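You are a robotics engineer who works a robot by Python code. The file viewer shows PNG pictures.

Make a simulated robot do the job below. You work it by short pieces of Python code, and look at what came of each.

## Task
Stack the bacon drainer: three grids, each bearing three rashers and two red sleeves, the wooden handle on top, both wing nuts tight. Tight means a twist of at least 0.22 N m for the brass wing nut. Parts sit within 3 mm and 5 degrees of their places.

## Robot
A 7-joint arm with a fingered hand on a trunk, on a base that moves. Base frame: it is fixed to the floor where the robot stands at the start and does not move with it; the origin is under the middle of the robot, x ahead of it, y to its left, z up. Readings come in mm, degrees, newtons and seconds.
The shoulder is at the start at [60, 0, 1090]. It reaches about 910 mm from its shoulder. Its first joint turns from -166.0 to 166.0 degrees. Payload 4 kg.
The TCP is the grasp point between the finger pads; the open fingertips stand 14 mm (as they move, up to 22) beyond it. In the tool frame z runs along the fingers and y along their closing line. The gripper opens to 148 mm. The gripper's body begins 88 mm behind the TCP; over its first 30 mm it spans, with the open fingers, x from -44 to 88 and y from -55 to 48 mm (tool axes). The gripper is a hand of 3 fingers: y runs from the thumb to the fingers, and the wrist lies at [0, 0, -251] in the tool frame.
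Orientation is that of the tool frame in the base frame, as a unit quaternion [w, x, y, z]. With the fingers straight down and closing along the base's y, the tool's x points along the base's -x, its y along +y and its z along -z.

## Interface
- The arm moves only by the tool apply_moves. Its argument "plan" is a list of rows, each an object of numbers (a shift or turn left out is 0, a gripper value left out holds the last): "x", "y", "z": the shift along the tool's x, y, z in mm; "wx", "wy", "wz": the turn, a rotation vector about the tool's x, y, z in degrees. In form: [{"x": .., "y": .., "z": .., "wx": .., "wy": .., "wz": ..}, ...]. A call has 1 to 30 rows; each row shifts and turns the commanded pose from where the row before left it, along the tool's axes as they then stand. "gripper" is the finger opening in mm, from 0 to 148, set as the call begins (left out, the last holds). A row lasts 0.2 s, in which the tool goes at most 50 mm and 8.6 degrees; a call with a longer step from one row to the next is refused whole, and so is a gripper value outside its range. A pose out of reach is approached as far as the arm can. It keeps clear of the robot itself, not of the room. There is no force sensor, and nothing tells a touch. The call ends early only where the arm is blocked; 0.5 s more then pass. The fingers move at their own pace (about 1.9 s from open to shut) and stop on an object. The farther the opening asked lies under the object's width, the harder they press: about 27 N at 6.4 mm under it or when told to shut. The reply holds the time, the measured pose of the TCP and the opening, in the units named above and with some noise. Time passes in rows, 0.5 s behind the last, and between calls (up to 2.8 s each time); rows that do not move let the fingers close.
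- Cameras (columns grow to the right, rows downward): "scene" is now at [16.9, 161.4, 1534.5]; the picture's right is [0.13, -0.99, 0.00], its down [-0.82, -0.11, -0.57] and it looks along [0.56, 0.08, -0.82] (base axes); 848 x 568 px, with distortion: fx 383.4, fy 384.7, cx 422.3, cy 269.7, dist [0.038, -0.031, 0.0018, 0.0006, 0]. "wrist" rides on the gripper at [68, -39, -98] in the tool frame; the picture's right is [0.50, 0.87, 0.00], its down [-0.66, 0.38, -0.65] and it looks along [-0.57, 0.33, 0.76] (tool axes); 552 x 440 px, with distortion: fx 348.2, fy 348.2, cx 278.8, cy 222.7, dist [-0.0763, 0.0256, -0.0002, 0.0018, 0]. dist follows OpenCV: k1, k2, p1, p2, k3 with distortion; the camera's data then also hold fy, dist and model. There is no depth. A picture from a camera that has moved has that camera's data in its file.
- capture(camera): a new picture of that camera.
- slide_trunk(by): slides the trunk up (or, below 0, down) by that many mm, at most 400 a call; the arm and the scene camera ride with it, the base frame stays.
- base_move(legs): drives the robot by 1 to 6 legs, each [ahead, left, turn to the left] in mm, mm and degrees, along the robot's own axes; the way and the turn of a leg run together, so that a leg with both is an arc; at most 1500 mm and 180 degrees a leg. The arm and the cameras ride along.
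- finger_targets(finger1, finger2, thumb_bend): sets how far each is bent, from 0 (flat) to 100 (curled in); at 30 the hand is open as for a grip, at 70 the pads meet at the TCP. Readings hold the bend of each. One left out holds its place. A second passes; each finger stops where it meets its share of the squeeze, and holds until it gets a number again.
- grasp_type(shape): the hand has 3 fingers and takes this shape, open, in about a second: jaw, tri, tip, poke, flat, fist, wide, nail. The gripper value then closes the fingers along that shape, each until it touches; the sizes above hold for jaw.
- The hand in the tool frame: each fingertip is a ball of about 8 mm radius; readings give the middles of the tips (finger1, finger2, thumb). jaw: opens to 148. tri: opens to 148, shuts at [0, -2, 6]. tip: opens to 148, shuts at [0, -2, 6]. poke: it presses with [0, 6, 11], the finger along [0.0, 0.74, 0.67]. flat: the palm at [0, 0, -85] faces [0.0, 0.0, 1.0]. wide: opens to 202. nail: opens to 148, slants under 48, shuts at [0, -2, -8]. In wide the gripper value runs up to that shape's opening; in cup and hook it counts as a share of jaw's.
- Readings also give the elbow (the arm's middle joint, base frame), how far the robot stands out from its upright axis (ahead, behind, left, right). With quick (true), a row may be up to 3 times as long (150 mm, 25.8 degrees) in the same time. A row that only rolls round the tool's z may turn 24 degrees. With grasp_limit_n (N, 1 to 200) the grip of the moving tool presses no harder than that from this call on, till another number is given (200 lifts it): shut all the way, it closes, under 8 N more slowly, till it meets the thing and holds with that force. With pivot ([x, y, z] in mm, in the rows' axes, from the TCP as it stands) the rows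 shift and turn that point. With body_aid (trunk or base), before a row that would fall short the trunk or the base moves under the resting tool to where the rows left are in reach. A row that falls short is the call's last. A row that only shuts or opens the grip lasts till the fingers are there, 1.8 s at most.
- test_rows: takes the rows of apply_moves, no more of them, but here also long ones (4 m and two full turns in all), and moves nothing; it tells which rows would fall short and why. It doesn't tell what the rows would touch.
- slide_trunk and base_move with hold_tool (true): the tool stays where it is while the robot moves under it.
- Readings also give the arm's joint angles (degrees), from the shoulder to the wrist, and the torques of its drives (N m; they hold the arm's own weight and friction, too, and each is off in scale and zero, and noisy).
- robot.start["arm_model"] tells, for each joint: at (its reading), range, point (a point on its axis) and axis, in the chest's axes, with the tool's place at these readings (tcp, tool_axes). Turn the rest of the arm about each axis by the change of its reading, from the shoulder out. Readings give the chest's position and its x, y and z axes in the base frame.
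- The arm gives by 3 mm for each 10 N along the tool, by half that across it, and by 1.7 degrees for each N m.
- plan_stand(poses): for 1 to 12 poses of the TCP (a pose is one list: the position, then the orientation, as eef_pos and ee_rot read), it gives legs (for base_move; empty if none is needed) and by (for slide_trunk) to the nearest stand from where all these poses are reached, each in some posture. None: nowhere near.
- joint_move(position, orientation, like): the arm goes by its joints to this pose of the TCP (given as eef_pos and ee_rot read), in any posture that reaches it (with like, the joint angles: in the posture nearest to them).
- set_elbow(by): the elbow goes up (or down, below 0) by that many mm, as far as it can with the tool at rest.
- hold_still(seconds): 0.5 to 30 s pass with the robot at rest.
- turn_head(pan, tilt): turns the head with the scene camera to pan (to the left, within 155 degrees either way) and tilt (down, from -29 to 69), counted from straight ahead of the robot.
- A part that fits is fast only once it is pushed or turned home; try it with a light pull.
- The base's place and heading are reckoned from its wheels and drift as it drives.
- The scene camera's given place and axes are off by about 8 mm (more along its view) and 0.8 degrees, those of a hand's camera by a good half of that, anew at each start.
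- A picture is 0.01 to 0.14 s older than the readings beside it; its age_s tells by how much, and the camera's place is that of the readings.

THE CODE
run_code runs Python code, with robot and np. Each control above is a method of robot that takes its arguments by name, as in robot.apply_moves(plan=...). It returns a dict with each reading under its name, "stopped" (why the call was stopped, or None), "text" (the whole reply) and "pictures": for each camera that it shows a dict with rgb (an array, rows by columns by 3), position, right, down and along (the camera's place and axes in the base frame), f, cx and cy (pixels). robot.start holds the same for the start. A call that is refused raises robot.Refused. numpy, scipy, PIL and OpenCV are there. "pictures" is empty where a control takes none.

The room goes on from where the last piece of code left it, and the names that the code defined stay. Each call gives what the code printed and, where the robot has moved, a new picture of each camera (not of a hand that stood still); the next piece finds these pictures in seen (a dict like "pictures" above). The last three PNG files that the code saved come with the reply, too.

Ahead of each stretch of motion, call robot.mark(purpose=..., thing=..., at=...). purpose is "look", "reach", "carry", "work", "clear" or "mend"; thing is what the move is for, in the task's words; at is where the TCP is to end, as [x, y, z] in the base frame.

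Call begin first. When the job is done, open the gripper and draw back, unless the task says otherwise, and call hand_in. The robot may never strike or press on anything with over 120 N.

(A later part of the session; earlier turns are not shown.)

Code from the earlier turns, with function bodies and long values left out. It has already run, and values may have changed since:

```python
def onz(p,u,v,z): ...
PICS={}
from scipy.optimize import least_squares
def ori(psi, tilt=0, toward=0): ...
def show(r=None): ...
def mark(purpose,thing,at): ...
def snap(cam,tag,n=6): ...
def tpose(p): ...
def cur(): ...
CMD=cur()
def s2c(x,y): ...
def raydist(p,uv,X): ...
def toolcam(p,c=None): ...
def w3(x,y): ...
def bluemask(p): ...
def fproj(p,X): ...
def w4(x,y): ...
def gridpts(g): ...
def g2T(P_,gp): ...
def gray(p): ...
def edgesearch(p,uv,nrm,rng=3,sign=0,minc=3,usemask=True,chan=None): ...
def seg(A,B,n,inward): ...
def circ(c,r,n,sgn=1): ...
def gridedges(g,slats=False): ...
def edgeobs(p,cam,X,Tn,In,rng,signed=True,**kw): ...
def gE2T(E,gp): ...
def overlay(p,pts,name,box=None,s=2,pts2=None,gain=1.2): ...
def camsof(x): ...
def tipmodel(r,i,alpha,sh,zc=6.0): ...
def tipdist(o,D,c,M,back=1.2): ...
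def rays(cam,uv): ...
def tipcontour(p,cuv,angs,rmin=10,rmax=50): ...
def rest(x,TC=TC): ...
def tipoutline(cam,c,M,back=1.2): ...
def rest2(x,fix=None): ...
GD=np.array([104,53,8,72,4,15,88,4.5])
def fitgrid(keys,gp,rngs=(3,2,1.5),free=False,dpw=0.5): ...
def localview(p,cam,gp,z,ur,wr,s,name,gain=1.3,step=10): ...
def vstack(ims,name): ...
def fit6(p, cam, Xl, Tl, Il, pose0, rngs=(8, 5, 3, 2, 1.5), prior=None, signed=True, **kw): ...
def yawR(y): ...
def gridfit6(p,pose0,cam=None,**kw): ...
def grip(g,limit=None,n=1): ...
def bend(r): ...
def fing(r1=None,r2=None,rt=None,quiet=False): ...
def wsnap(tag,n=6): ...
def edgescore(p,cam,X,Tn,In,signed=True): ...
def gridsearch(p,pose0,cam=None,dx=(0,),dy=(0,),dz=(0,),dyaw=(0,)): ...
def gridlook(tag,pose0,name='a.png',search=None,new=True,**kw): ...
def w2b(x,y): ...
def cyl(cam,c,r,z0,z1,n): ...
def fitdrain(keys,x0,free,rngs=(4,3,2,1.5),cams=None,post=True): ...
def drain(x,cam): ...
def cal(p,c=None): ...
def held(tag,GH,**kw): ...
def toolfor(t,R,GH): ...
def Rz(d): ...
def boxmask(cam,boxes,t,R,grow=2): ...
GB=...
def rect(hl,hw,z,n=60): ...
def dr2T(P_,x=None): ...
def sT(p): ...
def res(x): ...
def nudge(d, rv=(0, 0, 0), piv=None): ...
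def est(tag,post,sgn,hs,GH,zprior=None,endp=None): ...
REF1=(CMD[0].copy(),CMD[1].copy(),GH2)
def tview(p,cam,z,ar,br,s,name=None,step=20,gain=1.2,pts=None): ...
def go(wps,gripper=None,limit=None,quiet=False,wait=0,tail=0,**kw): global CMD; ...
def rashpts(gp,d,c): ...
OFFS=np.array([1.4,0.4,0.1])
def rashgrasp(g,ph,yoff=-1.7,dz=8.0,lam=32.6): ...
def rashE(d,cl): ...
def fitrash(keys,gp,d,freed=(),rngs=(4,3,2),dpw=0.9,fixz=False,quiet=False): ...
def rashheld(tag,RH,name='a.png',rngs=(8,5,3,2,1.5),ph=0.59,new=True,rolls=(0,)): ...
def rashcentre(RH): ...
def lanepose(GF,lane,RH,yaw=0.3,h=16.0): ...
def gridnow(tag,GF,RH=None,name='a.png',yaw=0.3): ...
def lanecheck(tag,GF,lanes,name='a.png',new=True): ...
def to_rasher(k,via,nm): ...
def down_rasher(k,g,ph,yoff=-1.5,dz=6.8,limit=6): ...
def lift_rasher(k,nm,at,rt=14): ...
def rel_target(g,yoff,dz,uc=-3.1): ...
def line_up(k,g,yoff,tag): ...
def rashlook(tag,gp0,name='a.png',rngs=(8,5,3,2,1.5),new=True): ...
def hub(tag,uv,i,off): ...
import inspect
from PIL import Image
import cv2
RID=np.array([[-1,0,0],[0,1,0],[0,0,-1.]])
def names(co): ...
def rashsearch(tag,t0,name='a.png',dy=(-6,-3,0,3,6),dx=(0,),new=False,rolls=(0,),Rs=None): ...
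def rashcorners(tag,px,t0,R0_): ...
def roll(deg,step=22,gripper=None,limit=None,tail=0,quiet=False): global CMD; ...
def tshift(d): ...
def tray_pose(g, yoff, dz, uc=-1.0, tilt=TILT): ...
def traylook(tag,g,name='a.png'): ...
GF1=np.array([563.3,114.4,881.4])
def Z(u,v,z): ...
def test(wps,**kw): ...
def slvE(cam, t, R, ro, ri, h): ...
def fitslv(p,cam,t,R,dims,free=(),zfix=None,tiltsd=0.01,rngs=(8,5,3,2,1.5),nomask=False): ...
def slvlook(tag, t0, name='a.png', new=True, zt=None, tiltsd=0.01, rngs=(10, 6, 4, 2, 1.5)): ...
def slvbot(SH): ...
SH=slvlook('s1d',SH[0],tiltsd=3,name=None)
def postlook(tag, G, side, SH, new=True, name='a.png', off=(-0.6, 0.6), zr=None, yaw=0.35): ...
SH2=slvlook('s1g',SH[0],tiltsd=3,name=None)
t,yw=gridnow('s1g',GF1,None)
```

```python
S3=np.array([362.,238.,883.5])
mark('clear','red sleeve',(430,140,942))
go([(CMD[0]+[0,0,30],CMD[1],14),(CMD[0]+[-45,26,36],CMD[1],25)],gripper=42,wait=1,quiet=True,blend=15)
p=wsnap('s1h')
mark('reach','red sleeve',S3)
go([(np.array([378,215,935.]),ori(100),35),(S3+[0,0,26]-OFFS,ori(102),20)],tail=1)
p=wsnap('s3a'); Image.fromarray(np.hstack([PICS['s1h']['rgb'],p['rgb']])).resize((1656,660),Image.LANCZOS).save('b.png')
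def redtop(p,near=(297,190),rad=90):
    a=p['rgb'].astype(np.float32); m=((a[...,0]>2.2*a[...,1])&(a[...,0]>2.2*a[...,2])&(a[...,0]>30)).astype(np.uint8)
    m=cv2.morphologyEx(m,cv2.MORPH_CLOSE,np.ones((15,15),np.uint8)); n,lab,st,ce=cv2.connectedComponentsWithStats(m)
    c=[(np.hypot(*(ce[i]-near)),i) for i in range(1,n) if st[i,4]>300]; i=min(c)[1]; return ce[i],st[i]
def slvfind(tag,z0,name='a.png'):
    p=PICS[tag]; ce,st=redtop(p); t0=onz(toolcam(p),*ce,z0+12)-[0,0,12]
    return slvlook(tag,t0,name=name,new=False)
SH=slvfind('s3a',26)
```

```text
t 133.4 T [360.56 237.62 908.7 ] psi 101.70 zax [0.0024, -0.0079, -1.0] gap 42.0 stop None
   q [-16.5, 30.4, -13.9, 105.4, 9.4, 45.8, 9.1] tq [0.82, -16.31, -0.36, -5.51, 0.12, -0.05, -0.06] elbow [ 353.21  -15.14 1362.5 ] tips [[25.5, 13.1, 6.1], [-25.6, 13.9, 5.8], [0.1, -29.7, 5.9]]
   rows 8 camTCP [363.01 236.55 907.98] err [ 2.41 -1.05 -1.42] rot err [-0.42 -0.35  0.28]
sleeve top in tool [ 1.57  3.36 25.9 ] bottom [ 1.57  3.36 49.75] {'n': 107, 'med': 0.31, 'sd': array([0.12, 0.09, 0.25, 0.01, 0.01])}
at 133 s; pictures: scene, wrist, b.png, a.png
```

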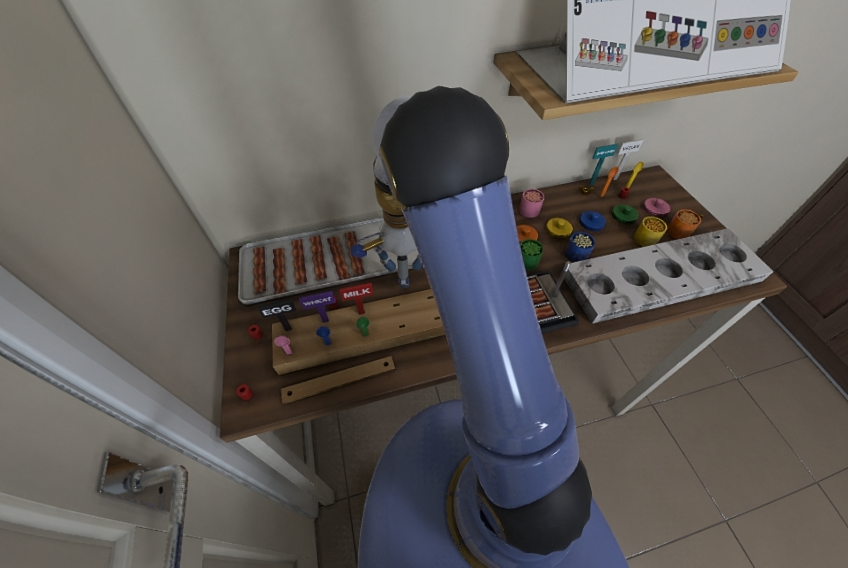

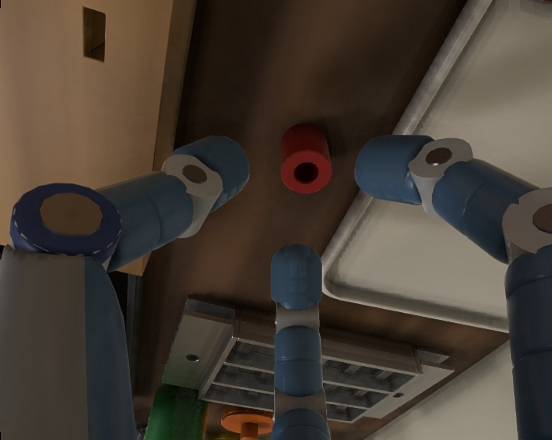

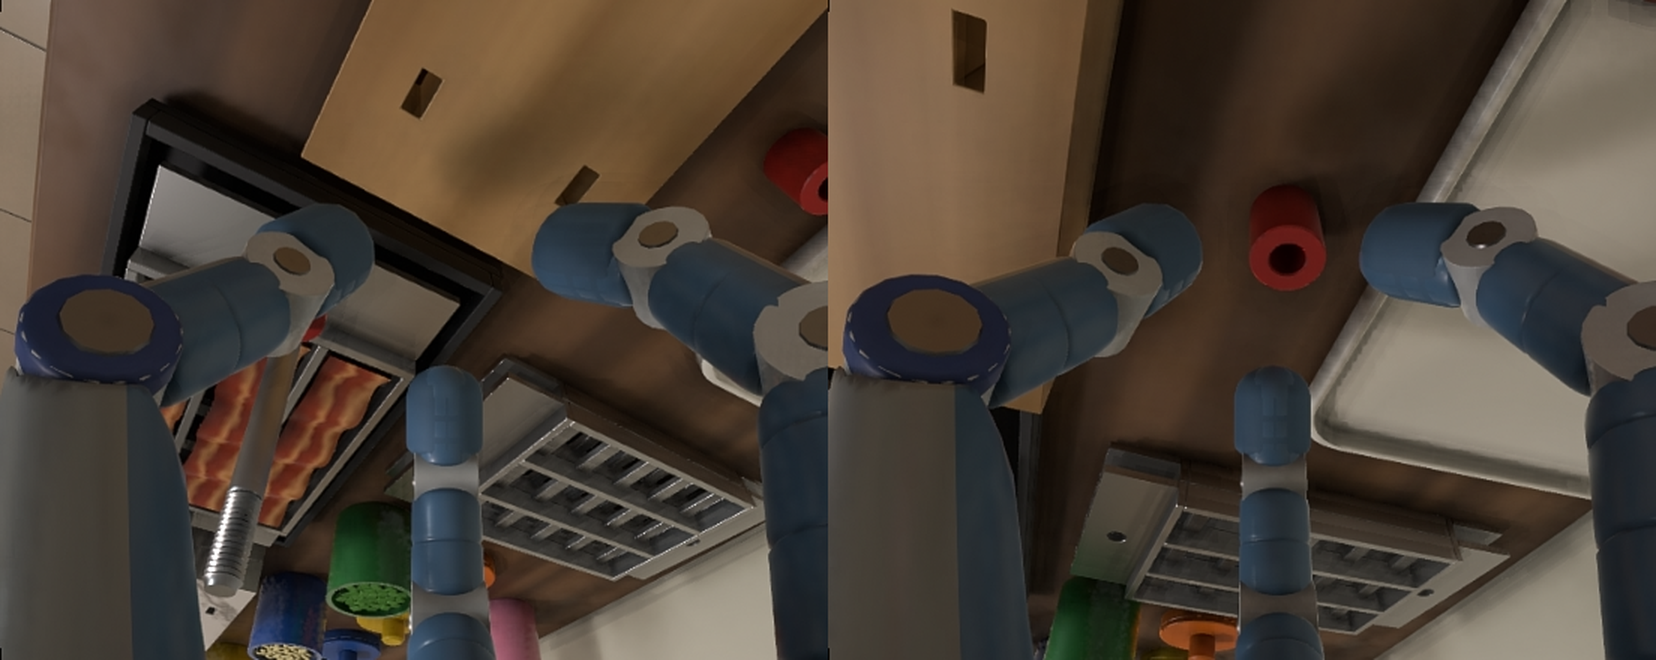

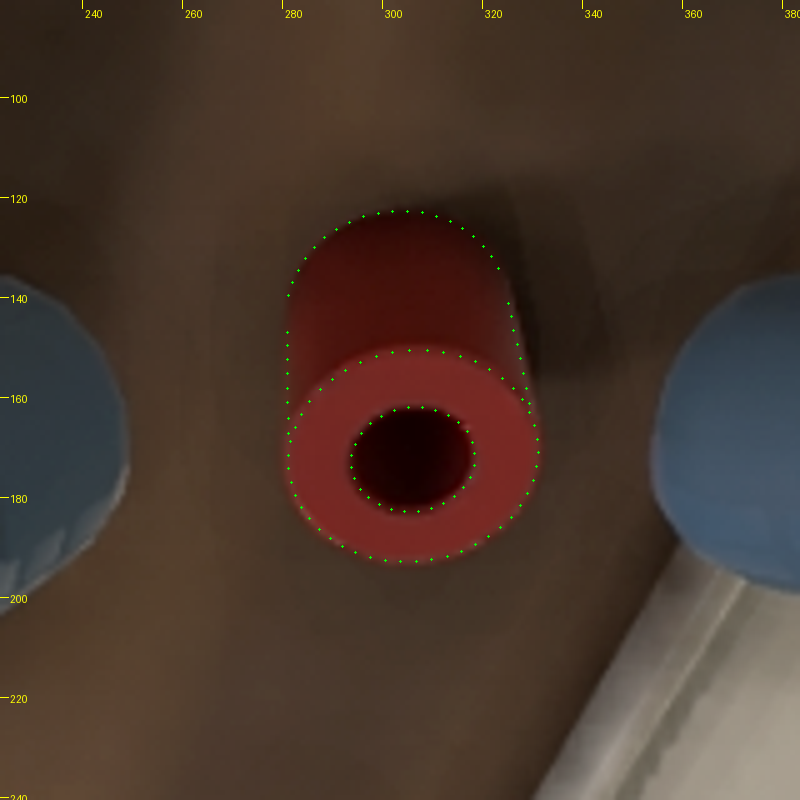

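```python
def slvgrab(SH,tag,z=0.5):
    d=SH[0]-[-0.8,0,z]; a,_=tshift((d[0],d[1],0)); dz=-(CMD[1]@d)[2]; b=CMD[0]+CMD[1]@d
    go([(np.r_[b[:2],CMD[0][2]-8],CMD[1],10),(b,CMD[1],9)],blend=12,quiet=True)
    grip(13,12)
    return slvlook(tag,(-0.8,0,z),tiltsd=3)
SH=slvgrab(SH,'s3b')
```

```text
t 136.0 T [360.07 242.44 882.8 ] psi 101.70 zax [0.0041, -0.0068, -1.0] gap 20.7 stop None
   q [-15.8, 33.9, -13.0, 105.0, 10.4, 42.6, 8.5] tq [0.44, -16.54, -0.74, -5.54, 0.02, -0.01, -0.03] elbow [ 348.19   -1.43 1348.6 ] tips [[13.5, 6.8, 4.0], [-12.8, 7.7, 3.9], [-0.2, -14.8, 5.2]]
   camTCP [360.46 243.29 881.71] err [ 1.49  1.91 -2.29] rot err [-0.37 -0.2   0.32]
sleeve top in tool [-2.16  1.33 -0.43] bottom [-1.67  1.88 23.41] {'n': 81, 'med': 0.22, 'sd': array([0.13, 0.1 , 0.18, 0.28, 0.22])}
at 136 s; pictures: scene, wrist, a.png
```

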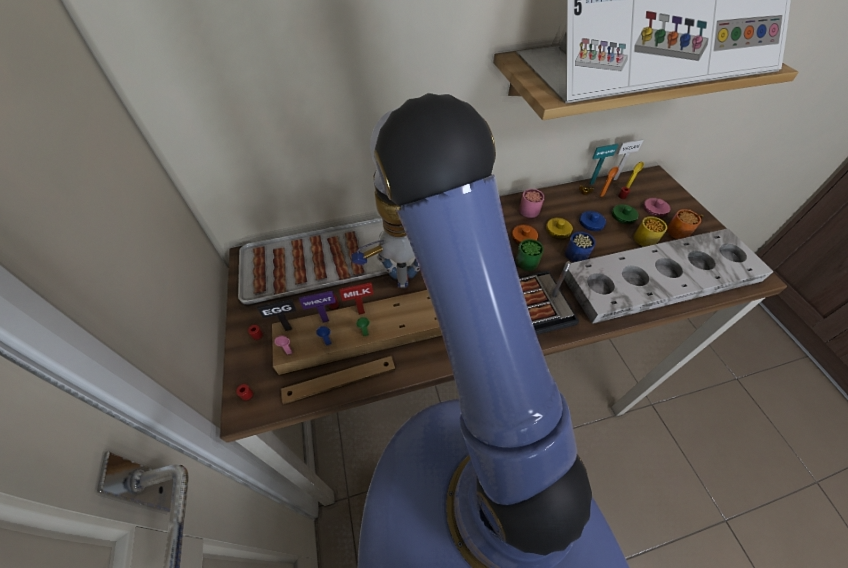

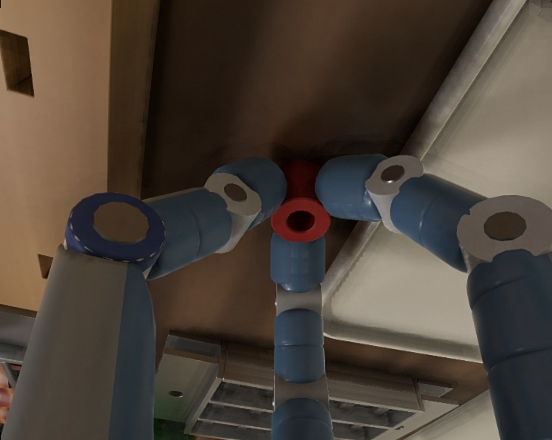

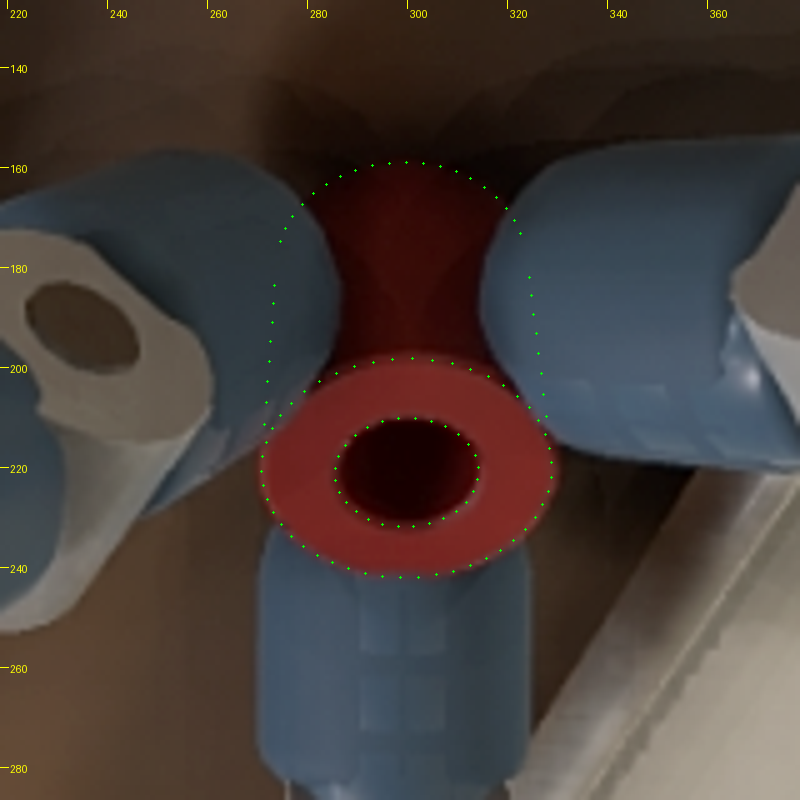

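```python
PLc=np.array([474.9,115.3,986.]); PRc=np.array([650.8,116.4,986.])
tR=ori(90); tg=PRc+[0,0,14]-tR@slvbot(SH)-OFFS
mark('carry','red sleeve',(PRc[0],PRc[1],907))
wps=[(CMD[0]+[4,0,45],CMD[1],20),(np.array([540,180,1030.]),ori(93),40),(tg+[-8,6,8],tR,35),(tg,tR,12)]
go(wps,tail=1)
SH=slvlook('s3c',SH[0],tiltsd=3,name=None)
o=postlook('s3c',(563.5,114.8,881.3),1,SH,new=False,off=(-0.6,0.3))
```

```text
t 139.2 T [ 647.46  114.57 1023.6 ] psi 90.31 zax [-0.002, -0.004, -1.0] gap 20.8 stop None
   q [16.1, 14.3, -23.9, 107.4, 6.4, 59.8, -42.7] tq [0.03, -12.41, -0.62, -6.58, -0.07, -0.06, 0.0] elbow [ 446.28 -104.87 1407.7 ] tips [[13.5, 6.8, 4.0], [-12.8, 7.7, 3.9], [0.2, -13.8, 4.4]]
   rows 15 camTCP [ 648.47  111.87 1023.48] err [ 0.75 -2.25  0.18] rot err [-0.33 -0.   -0.26]
sleeve top in tool [-2.33  1.81 -0.63] bottom [-1.73  1.94 23.21] {'n': 87, 'med': 0.26, 'sd': array([0.13, 0.1 , 0.19, 0.26, 0.23])}
grid [562.91 112.32 882.39] n 105 post-hole [-0.84  0.65] n 48 | post top - sleeve bottom [ -0.15  -0.1  -13.16]
at 139 s; pictures: scene, wrist, a.png
```

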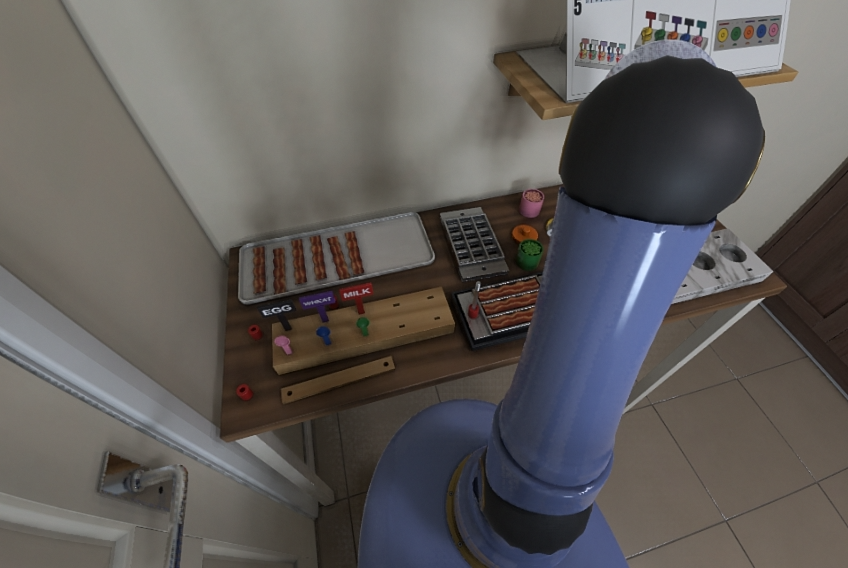

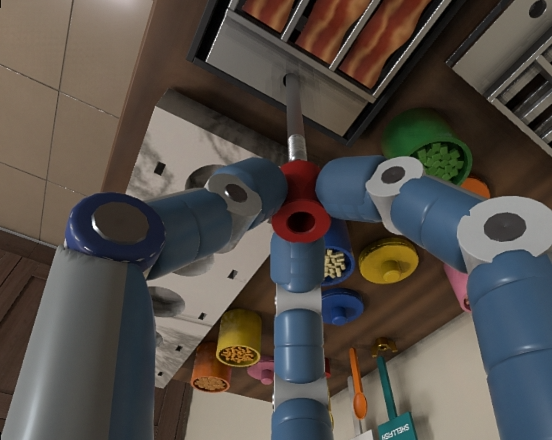

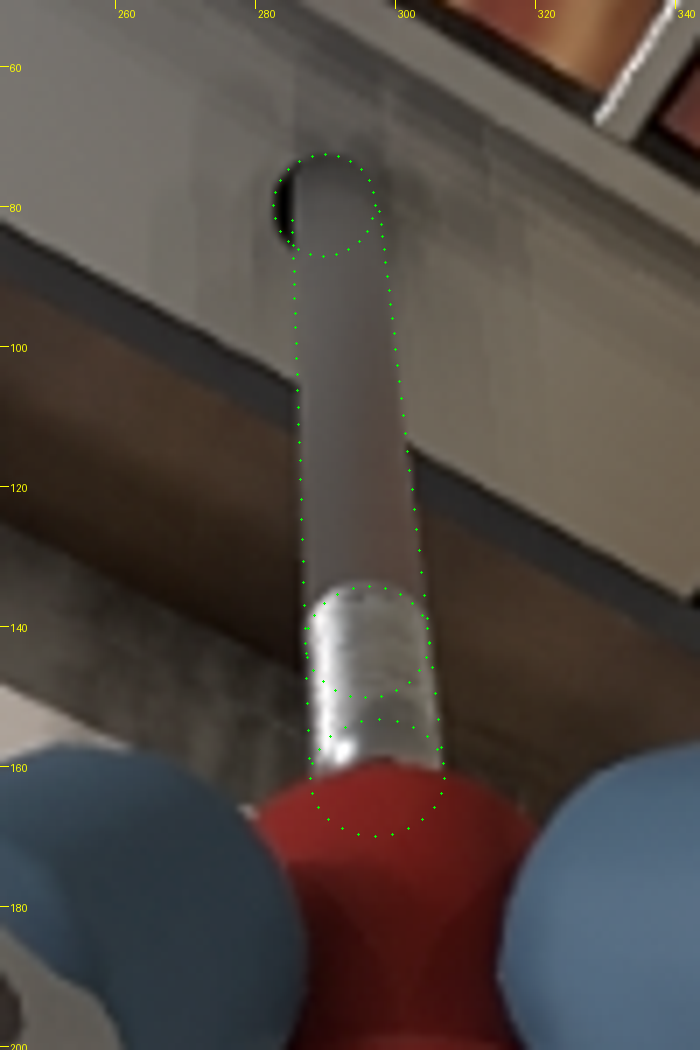

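```python
def slvinsert(o,SH,tag,depth=11):
    go([(*nudge((o[0],o[1],o[2]+3)),6),(*nudge((o[0],o[1],o[2]-depth)),4)],blend=8,tail=1)
    S2=slvlook(tag,SH[0],tiltsd=3); ch=np.linalg.norm(slvbot(S2)-slvbot(SH)); print('change in grip %.2f'%ch, 'z lag %.1f'%(PICS[tag]['tp'][0][2]-CMD[0][2]))
    return S2,(ch<2 and PICS[tag]['tp'][0][2]-CMD[0][2]<2.5)
def slvslide(S2,zf,tag,depth=11):
    dz=(986-depth)-(zf+2.4)
    go([(*nudge((0,0,-dz+12)),14),(*nudge((0,0,-dz)),7)],blend=15,tail=1)
    S3_=slvlook(tag,S2[0],tiltsd=3,name=None)
    t,yw=gridnow(tag,np.r_[GF1[:2],zf],None); print('sleeve bottom above flange',CMD[0][2]+OFFS[2]-slvbot(S3_)[2]-t[2])
SH2,ok=slvinsert(o,SH,'s3d')
if ok: slvslide(SH2,881.3,'s3e')
```

```text
t 140.6 T [647.65 113.79 998.9 ] psi 90.15 zax [0.0008, -0.0044, -1.0] gap 20.8 stop None
   q [16.6, 16.3, -23.4, 109.6, 7.4, 55.7, -43.5] tq [0.58, -12.72, -0.63, -6.3, -0.02, -0.05, -0.03] elbow [ 452.75  -93.93 1401.4 ] tips [[11.6, 7.8, 3.6], [-13.9, 7.1, 4.2], [0.2, -13.8, 4.4]]
   rows 7 camTCP [647.91 114.58 998.09] err [ 0.34  0.56 -1.05] rot err [-0.29 -0.15 -0.15]
sleeve top in tool [-2.54  1.96 -0.58] bottom [-2.07  2.04 23.26] {'n': 91, 'med': 0.22, 'sd': array([0.13, 0.1 , 0.18, 0.25, 0.21])}
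change in grip 0.36 z lag -1.1
t 142.7 T [646.69 115.52 908.4 ] psi 89.74 zax [0.0028, -0.0004, -1.0] gap 20.5 stop None
   q [19.6, 25.3, -20.2, 115.6, 12.8, 41.0, -48.3] tq [0.19, -14.48, -0.87, -5.15, 0.09, -0.05, -0.05] elbow [ 472.65  -50.64 1381.1 ] tips [[12.0, 7.0, 3.8], [-14.3, 7.9, 3.5], [0.2, -13.8, 4.4]]
   rows 10 camTCP [649.01 115.23 908.2 ] err [1.44 1.21 0.36] rot err [ 0.16 -0.24  0.22]
sleeve top in tool [-2.07  1.55 -1.16] bottom [-2.23  1.55 22.69] {'n': 77, 'med': 0.27, 'sd': array([0.15, 0.11, 0.22, 0.28, 0.24])}
grid (command frame) [564.93 114.7  882.22] yaw 0.40 {'med': 0.19808173998479744, 'n': 83, 'sd': array([0.11, 0.1 , 0.17, 0.1 , 0.13, 0.07])}
sleeve bottom above flange 3.0292405736598766
at 143 s; pictures: scene, wrist, a.png
```

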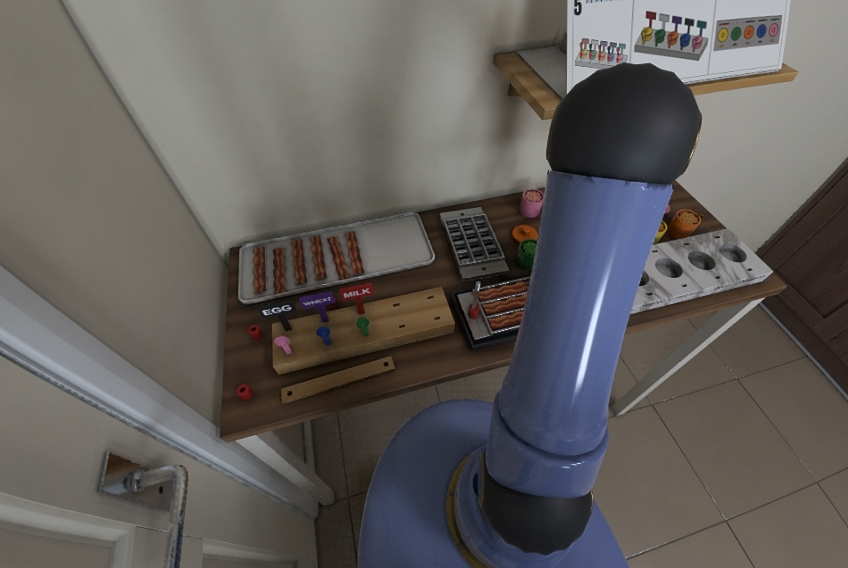

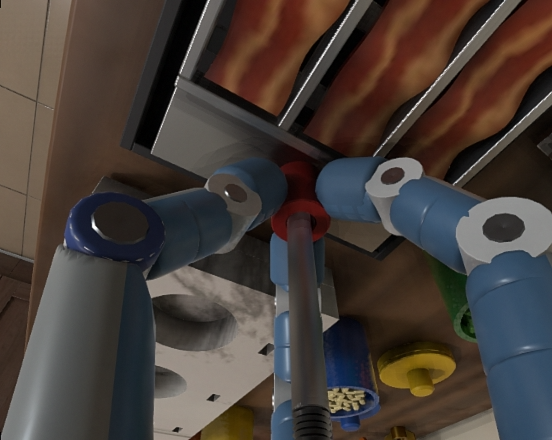

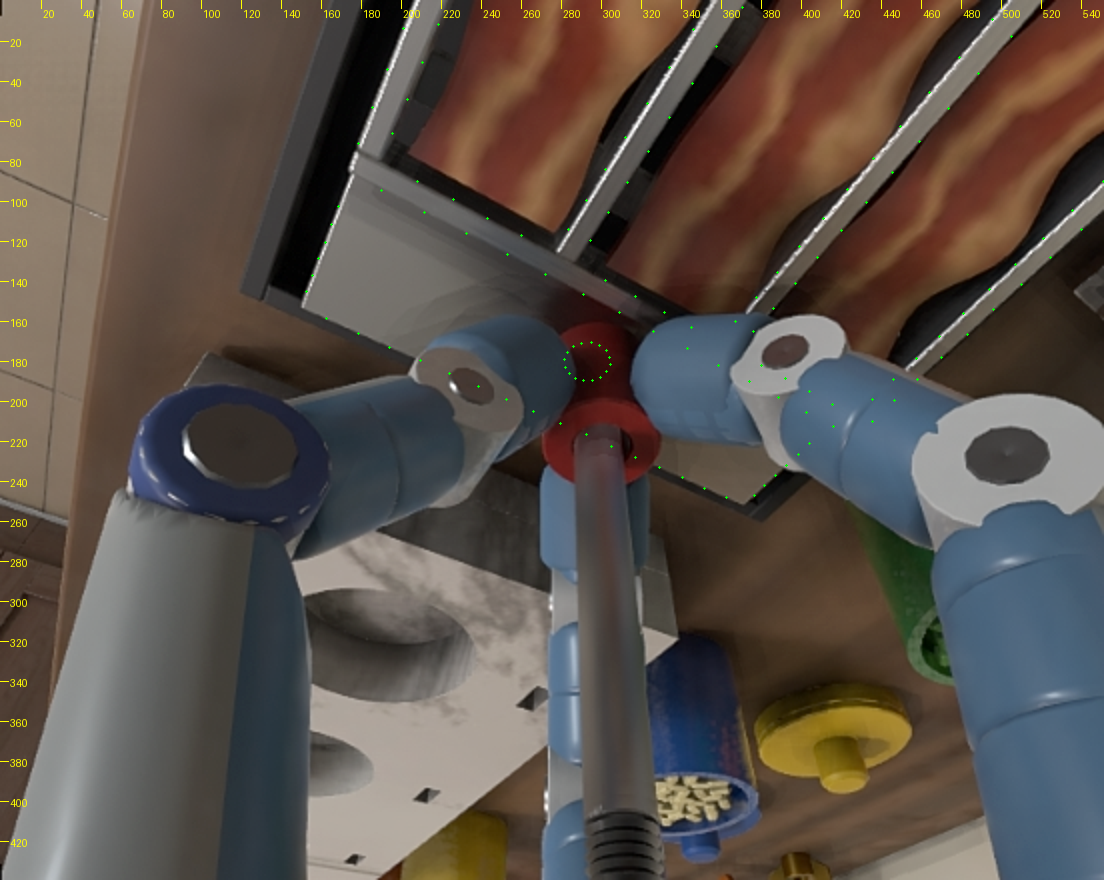

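```python
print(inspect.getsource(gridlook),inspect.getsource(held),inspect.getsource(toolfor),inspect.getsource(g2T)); print(REF1); print(GD); print(GB)
mark('clear','red sleeve',(602,141,946))
go([(CMD[0]+[0,0,30],CMD[1],14),(CMD[0]+[-45,26,38],CMD[1],25)],gripper=48.6,wait=1,quiet=True,blend=15)
p=wsnap('s3f'); Image.fromarray(p['rgb']).resize((1104,880),Image.LANCZOS).save('b.png')
G2=(np.array([542,310,874.]),yawR(2.9))
def gridgrasp(G,yoff,dz,u=14):
    yw=np.degrees(np.arctan2(G[1][0,0],G[1][1,0])); Rt=ori(yw)
    return G[0]-Rt@np.array([u,yoff,dz])-OFFS,Rt
tg,tR=gridgrasp(G2,-11.5,12.5); print(tg)
mark('reach','grid',tg)
go([(np.array([560,225,950.]),ori(45),30),(tg+[0,-6,34],tR,25),(tg+[0,0,22],tR,12)],tail=1)
G2=gridlook('g2a',G2,search=True)
```

```text
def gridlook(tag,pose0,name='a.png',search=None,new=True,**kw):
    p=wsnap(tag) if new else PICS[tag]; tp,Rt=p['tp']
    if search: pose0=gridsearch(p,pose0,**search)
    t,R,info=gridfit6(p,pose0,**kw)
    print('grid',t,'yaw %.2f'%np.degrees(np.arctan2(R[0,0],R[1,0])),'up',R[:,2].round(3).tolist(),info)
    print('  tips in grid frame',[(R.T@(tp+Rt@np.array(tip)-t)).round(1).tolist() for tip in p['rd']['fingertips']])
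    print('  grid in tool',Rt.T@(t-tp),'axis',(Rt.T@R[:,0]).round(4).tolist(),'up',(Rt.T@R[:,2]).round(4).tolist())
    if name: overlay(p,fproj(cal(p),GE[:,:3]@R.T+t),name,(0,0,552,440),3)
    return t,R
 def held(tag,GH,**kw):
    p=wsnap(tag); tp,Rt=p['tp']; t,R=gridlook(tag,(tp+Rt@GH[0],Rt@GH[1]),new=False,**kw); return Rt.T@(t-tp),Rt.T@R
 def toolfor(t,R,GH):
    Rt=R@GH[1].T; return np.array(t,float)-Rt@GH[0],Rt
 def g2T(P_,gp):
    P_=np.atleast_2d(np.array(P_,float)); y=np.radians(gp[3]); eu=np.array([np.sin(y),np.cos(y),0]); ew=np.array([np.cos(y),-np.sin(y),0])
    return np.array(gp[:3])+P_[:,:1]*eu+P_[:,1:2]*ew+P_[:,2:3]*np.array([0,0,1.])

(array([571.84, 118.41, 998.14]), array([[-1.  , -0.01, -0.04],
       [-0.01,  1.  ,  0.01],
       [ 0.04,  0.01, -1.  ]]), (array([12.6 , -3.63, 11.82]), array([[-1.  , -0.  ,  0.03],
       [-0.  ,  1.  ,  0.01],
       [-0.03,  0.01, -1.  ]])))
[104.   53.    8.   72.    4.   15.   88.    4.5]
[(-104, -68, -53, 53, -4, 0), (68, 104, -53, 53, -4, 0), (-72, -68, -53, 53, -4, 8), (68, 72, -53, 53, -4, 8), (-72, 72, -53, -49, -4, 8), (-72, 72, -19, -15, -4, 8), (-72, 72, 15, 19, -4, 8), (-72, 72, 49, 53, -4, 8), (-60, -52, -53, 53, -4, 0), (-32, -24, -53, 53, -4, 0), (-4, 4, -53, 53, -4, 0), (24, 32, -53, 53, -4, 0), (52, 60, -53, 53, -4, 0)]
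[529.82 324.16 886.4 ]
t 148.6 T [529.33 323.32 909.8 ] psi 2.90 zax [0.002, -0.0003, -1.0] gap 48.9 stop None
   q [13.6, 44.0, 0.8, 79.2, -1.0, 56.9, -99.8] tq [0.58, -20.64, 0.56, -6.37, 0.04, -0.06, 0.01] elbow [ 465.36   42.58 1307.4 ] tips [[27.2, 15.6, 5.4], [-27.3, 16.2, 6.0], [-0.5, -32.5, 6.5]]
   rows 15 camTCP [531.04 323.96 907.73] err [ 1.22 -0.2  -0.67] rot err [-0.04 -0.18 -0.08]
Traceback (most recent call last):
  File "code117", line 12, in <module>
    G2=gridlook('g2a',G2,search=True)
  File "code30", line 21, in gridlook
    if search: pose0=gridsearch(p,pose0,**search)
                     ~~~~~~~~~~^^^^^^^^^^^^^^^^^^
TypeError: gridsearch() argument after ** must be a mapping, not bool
at 149 s; pictures: scene, wrist, b.png
```

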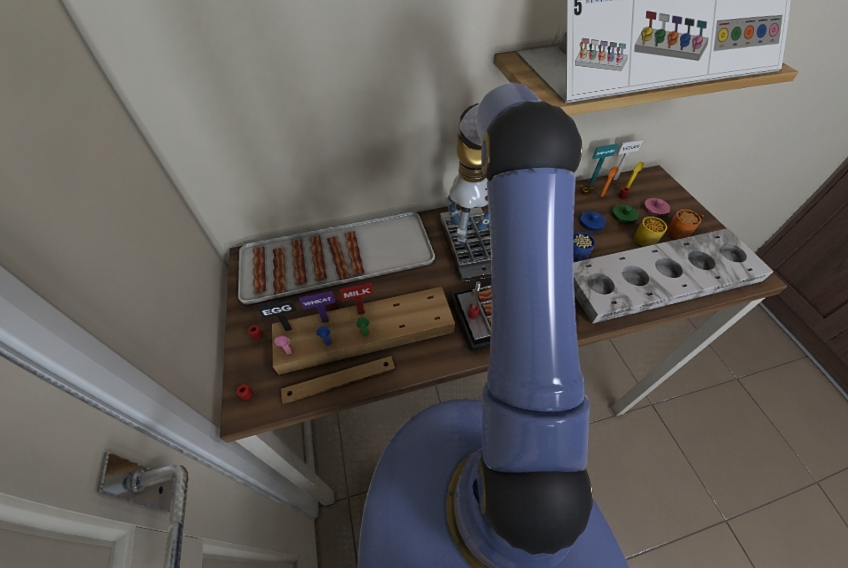

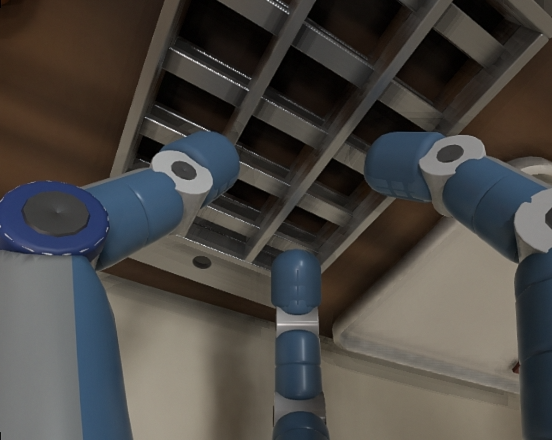

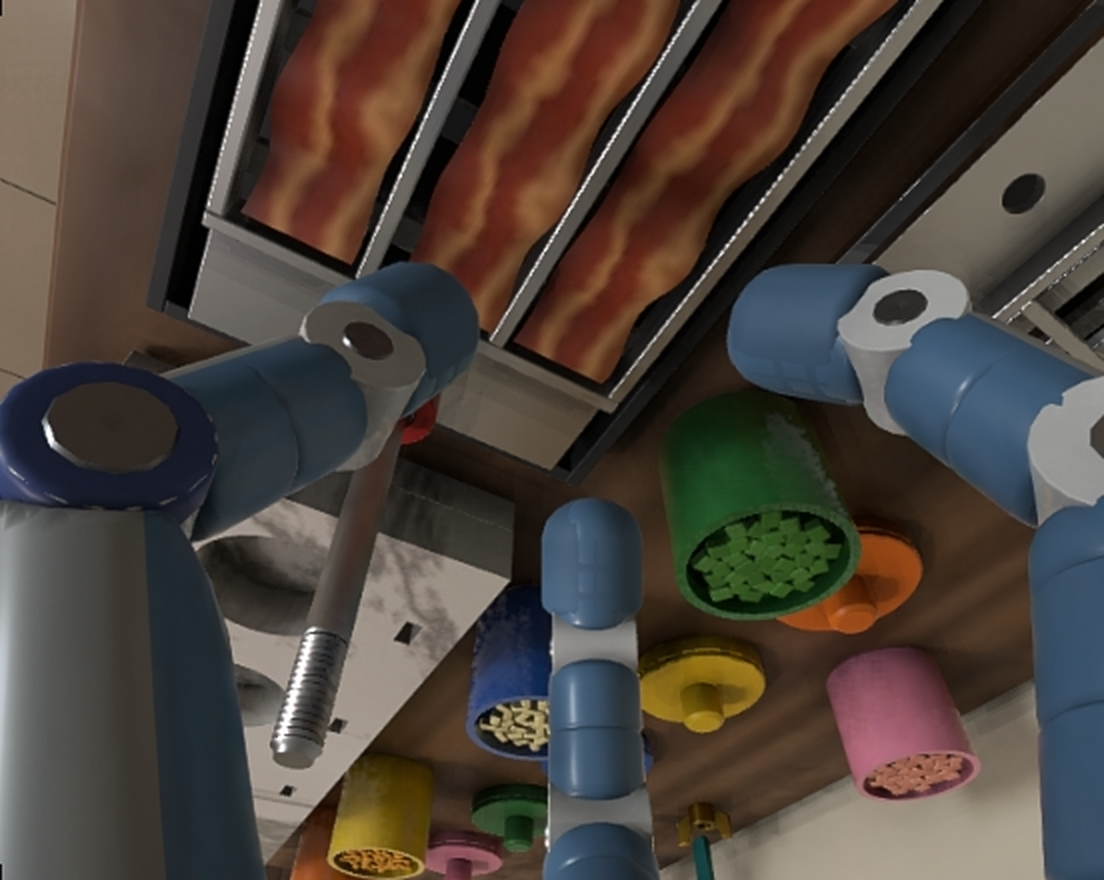

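```python
p=PICS['g2a']; p['tp_meas']=p['tp']; p['tp']=(CMD[0]+OFFS,p['tp'][1])
G2=gridlook('g2a',G2,search=dict(dx=np.arange(-6,6.1,2),dy=np.arange(-6,6.1,1.5),dz=(-2,0,2),dyaw=(-1.5,0,1.5)),new=False,rngs=(4,3,2,1.5),prior=np.array([3,3,3,.3,.3,2]))
```

```text
grid [541.51 311.36 874.18] yaw 2.77 up [0.001, -0.002, 1.0] {'med': 0.1884195885244836, 'n': 165, 'sd': array([0.02, 0.08, 0.07, 0.07, 0.09, 0.05])}
  tips in grid frame [[-14.4, 26.6, 28.9], [40.1, 27.0, 28.1], [13.1, -21.6, 27.9]]
  grid in tool [ 12.63 -10.85  34.36] axis [-1.0, 0.0038, -0.003] up [0.003, -0.0045, -1.0]
at 149 s; pictures: a.png
```

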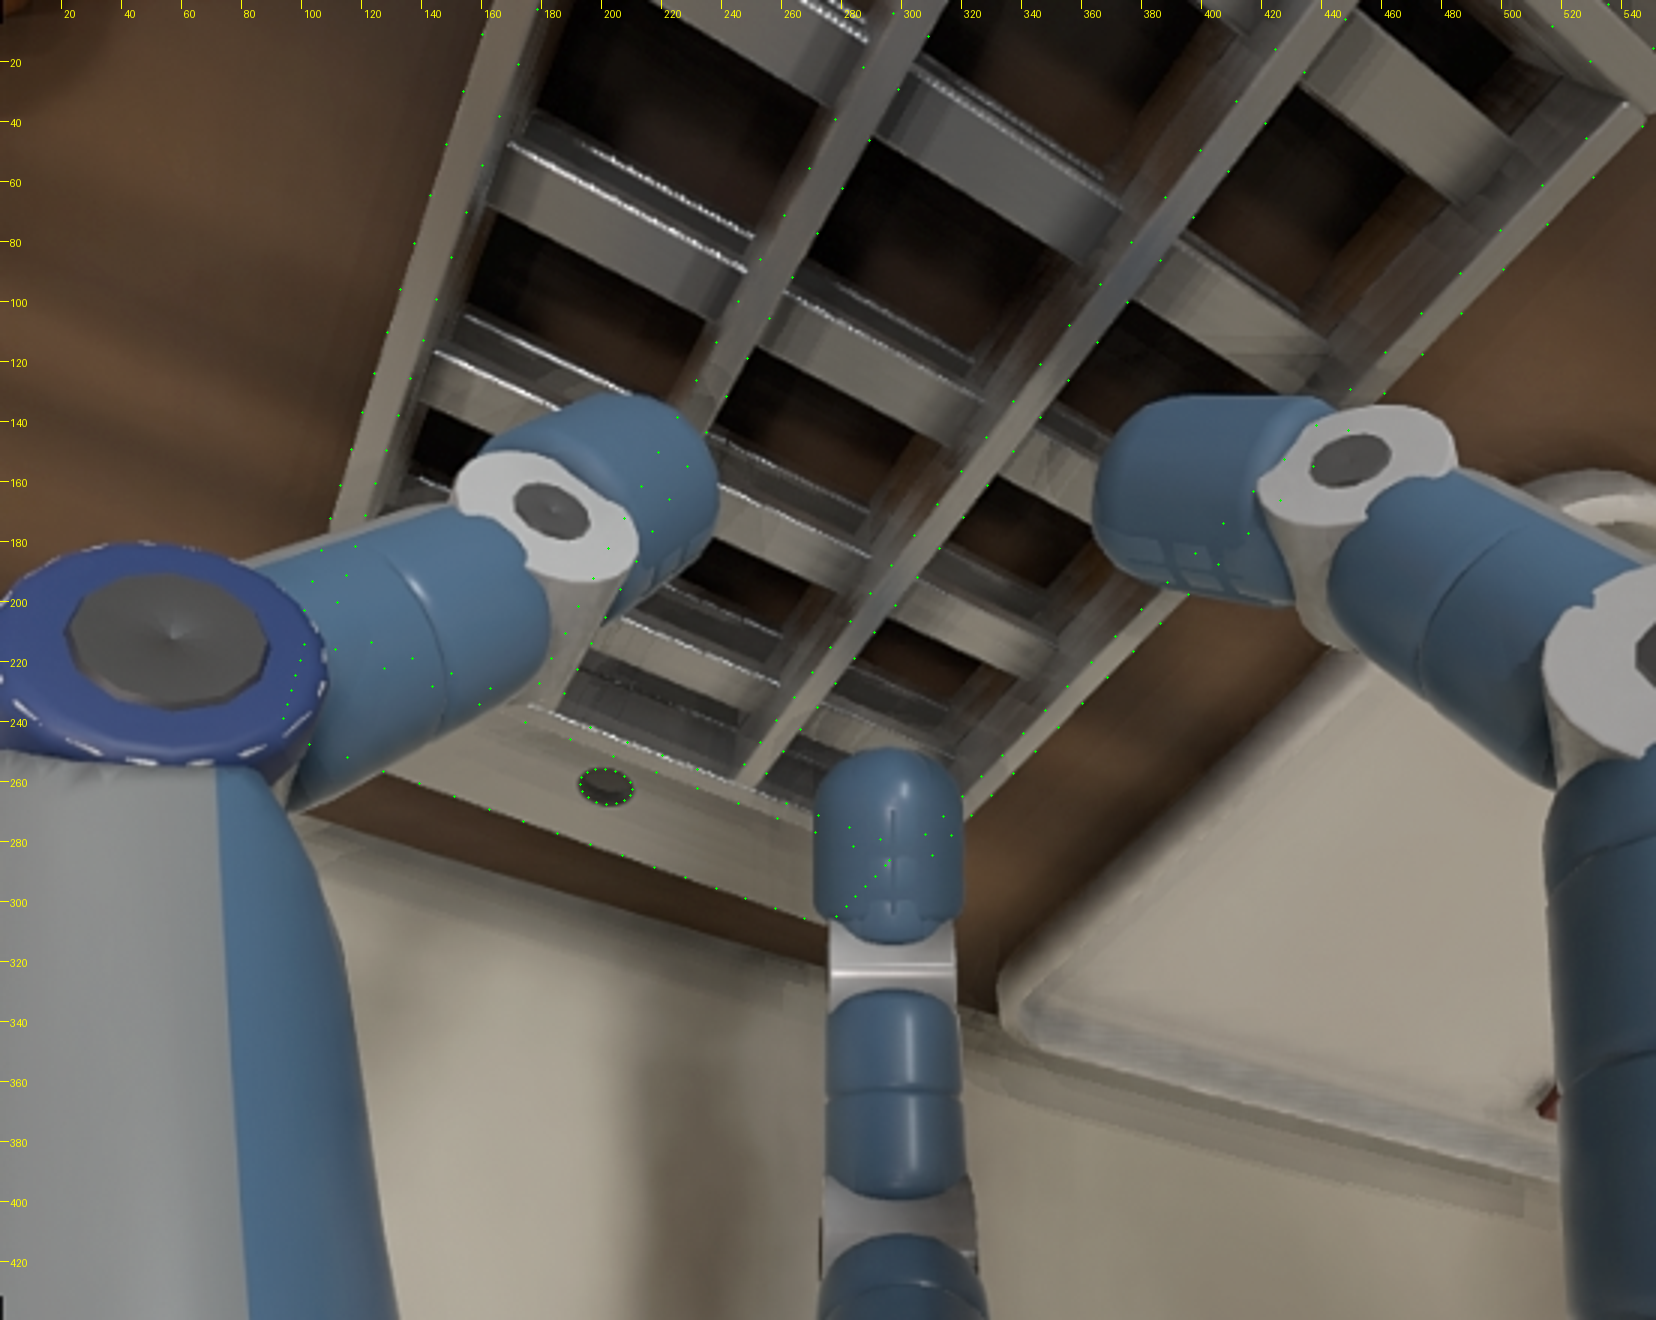

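```python
fing(None,None,44,quiet=True)
tg,tR=gridgrasp(G2,-12.3,12.5); print(tg-CMD[0])
go([(tg+[0,0,14],tR,6),(tg,tR,5)],blend=8,limit=18,quiet=True)
fing(None,None,28)
GH=held('g2b',(np.array([13.5,-4,12.]),RID),search=dict(dx=(-1.5,0,1.5),dy=np.arange(-4,4.1,1),dz=(-1.5,0,1.5),dyaw=(-1,0,1)),rngs=(4,3,2,1.5),prior=np.array([3,3,3,2,2,2]))
```

```text
[ -1.32   1.37 -21.82]
t 152.1 T [529.73 326.54 887.5 ] psi 3.03 zax [0.002, -0.0003, -1.0] gap 41.3 stop None
   q [13.5, 46.2, 0.9, 79.6, -1.1, 54.2, -99.6] tq [0.23, -19.67, 1.8, -6.35, 0.32, -0.04, -0.05] elbow [ 467.01   50.85 1296.7 ] tips [[28.2, 21.9, 5.6], [-28.5, 21.7, 6.1], [-0.1, -26.8, 5.6]]
   bend [56.0, 55.0, 60.0] camTCP [528.97 326.28 885.3 ] err [ 0.46  0.74 -1.29] rot err [ 0.12 -0.23 -0.18]
grid [529.89 311.72 873.75] yaw 2.63 up [-0.0, -0.004, 1.0] {'med': 0.27534849893788904, 'n': 170, 'sd': array([0.03, 0.23, 0.07, 0.08, 0.09, 0.06])}
  tips in grid frame [[-13.5, 23.6, 5.9], [43.2, 23.1, 5.2], [14.5, -25.2, 6.0]]
  grid in tool [14.52 -1.62 11.52] axis [-1.0, 0.0054, -0.0023] up [0.0023, -0.0039, -1.0]
at 152 s; pictures: scene, wrist, a.png
```

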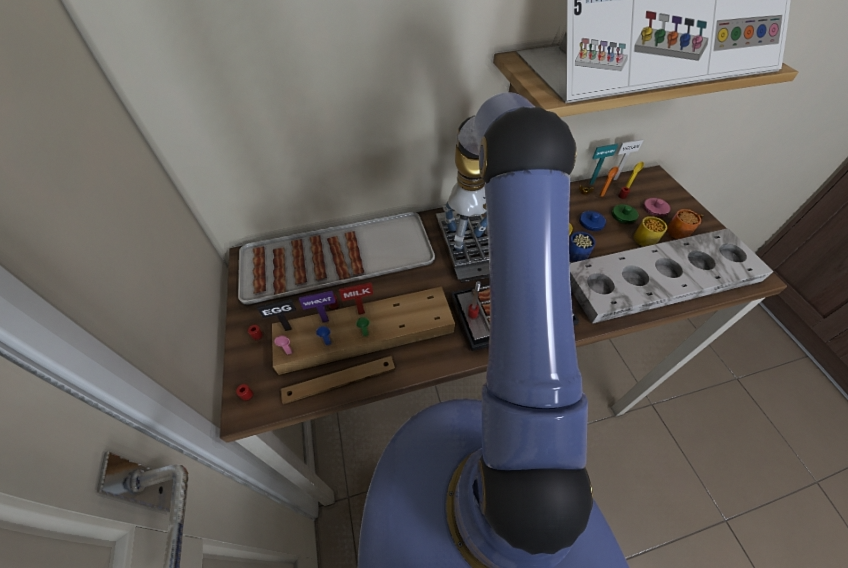

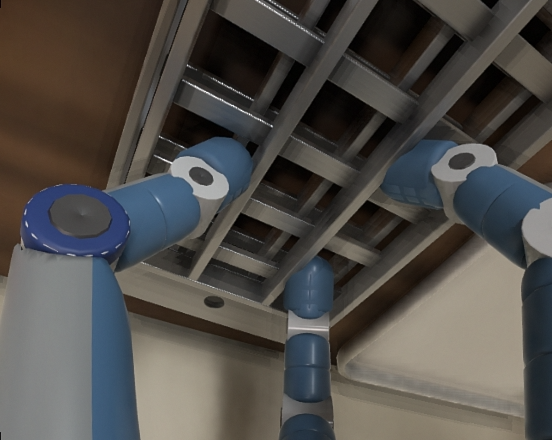

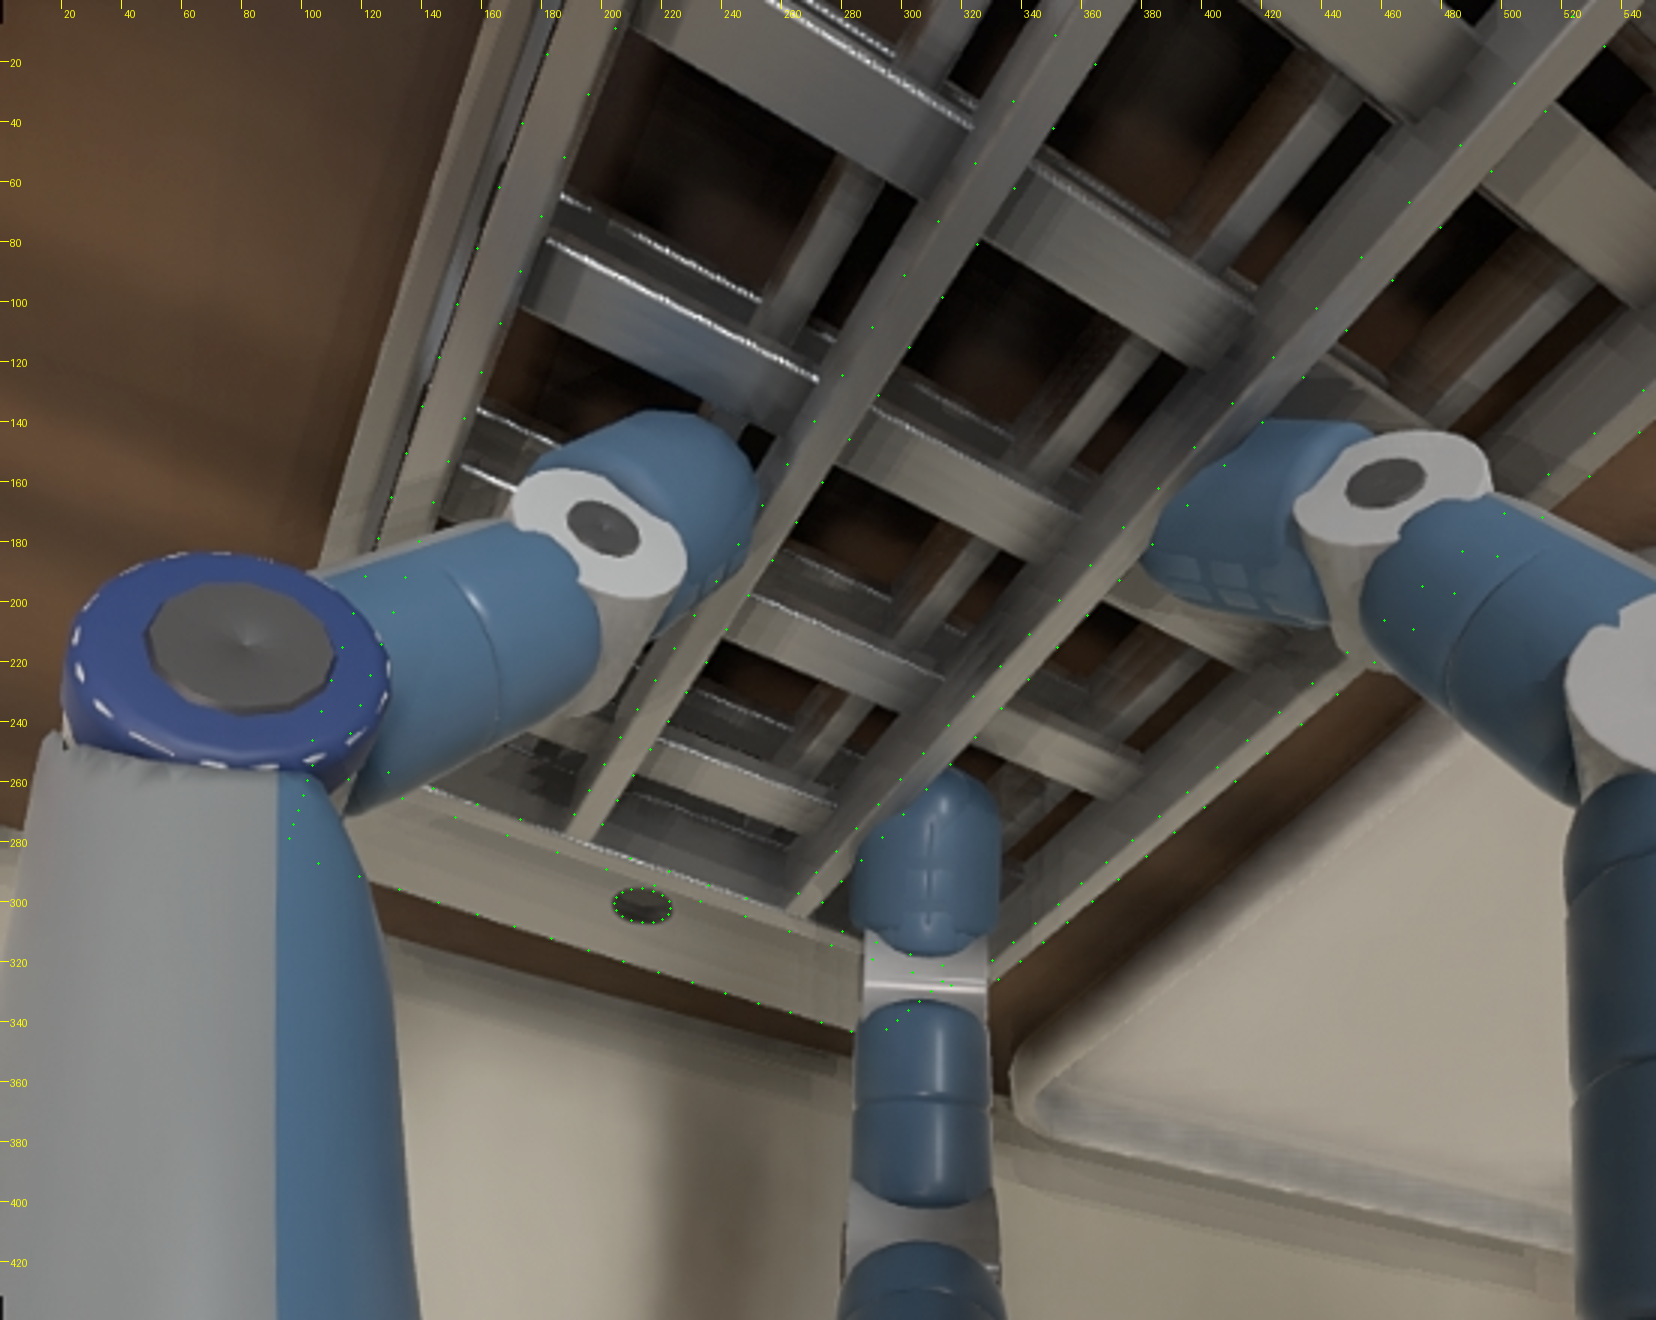

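```python
mark('carry','grid',(576,118,917))
go([(CMD[0]+[0,0,10],CMD[1],6),(CMD[0]+[0,-4,45],CMD[1],18)],blend=15,tail=1)
GH=held('g2c',GH,search=dict(dx=(-1.5,0,1.5),dy=np.arange(-2,2.1,1),dz=(-1.5,0,1.5),dyaw=(-1,0,1)),rngs=(6,4,3,2,1.5),prior=np.array([3,3,3,3,3,2]))
```

```text
t 153.4 T [528.23 323.12 932.3 ] psi 3.14 zax [0.0082, 0.0006, -1.0] gap 41.3 stop None
   q [13.7, 41.5, 1.3, 79.4, -1.3, 59.0, -99.5] tq [0.17, -20.32, 0.78, -7.66, 0.0, 0.04, -0.02] elbow [ 463.25   30.49 1317.8 ] tips [[27.9, 22.9, 6.3], [-28.3, 22.3, 6.5], [0.0, -26.1, 5.5]]
   rows 6 camTCP [528.14 321.08 931.85] err [-0.36 -0.46  0.26] rot err [ 0.26 -0.27 -0.32]
grid [528.21 307.61 920.02] yaw 2.84 up [-0.047, -0.01, 0.999] {'med': 0.2911011767694414, 'n': 138, 'sd': array([0.04, 0.31, 0.1 , 0.11, 0.12, 0.07])}
  tips in grid frame [[-14.3, 23.4, 6.6], [41.9, 22.6, 5.9], [13.4, -25.7, 5.1]]
  grid in tool [13.5  -0.74 11.77] axis [-1.0, 0.0043, -0.0074] up [0.0076, 0.0424, -0.9991]
at 153 s; pictures: scene, wrist, a.png
```

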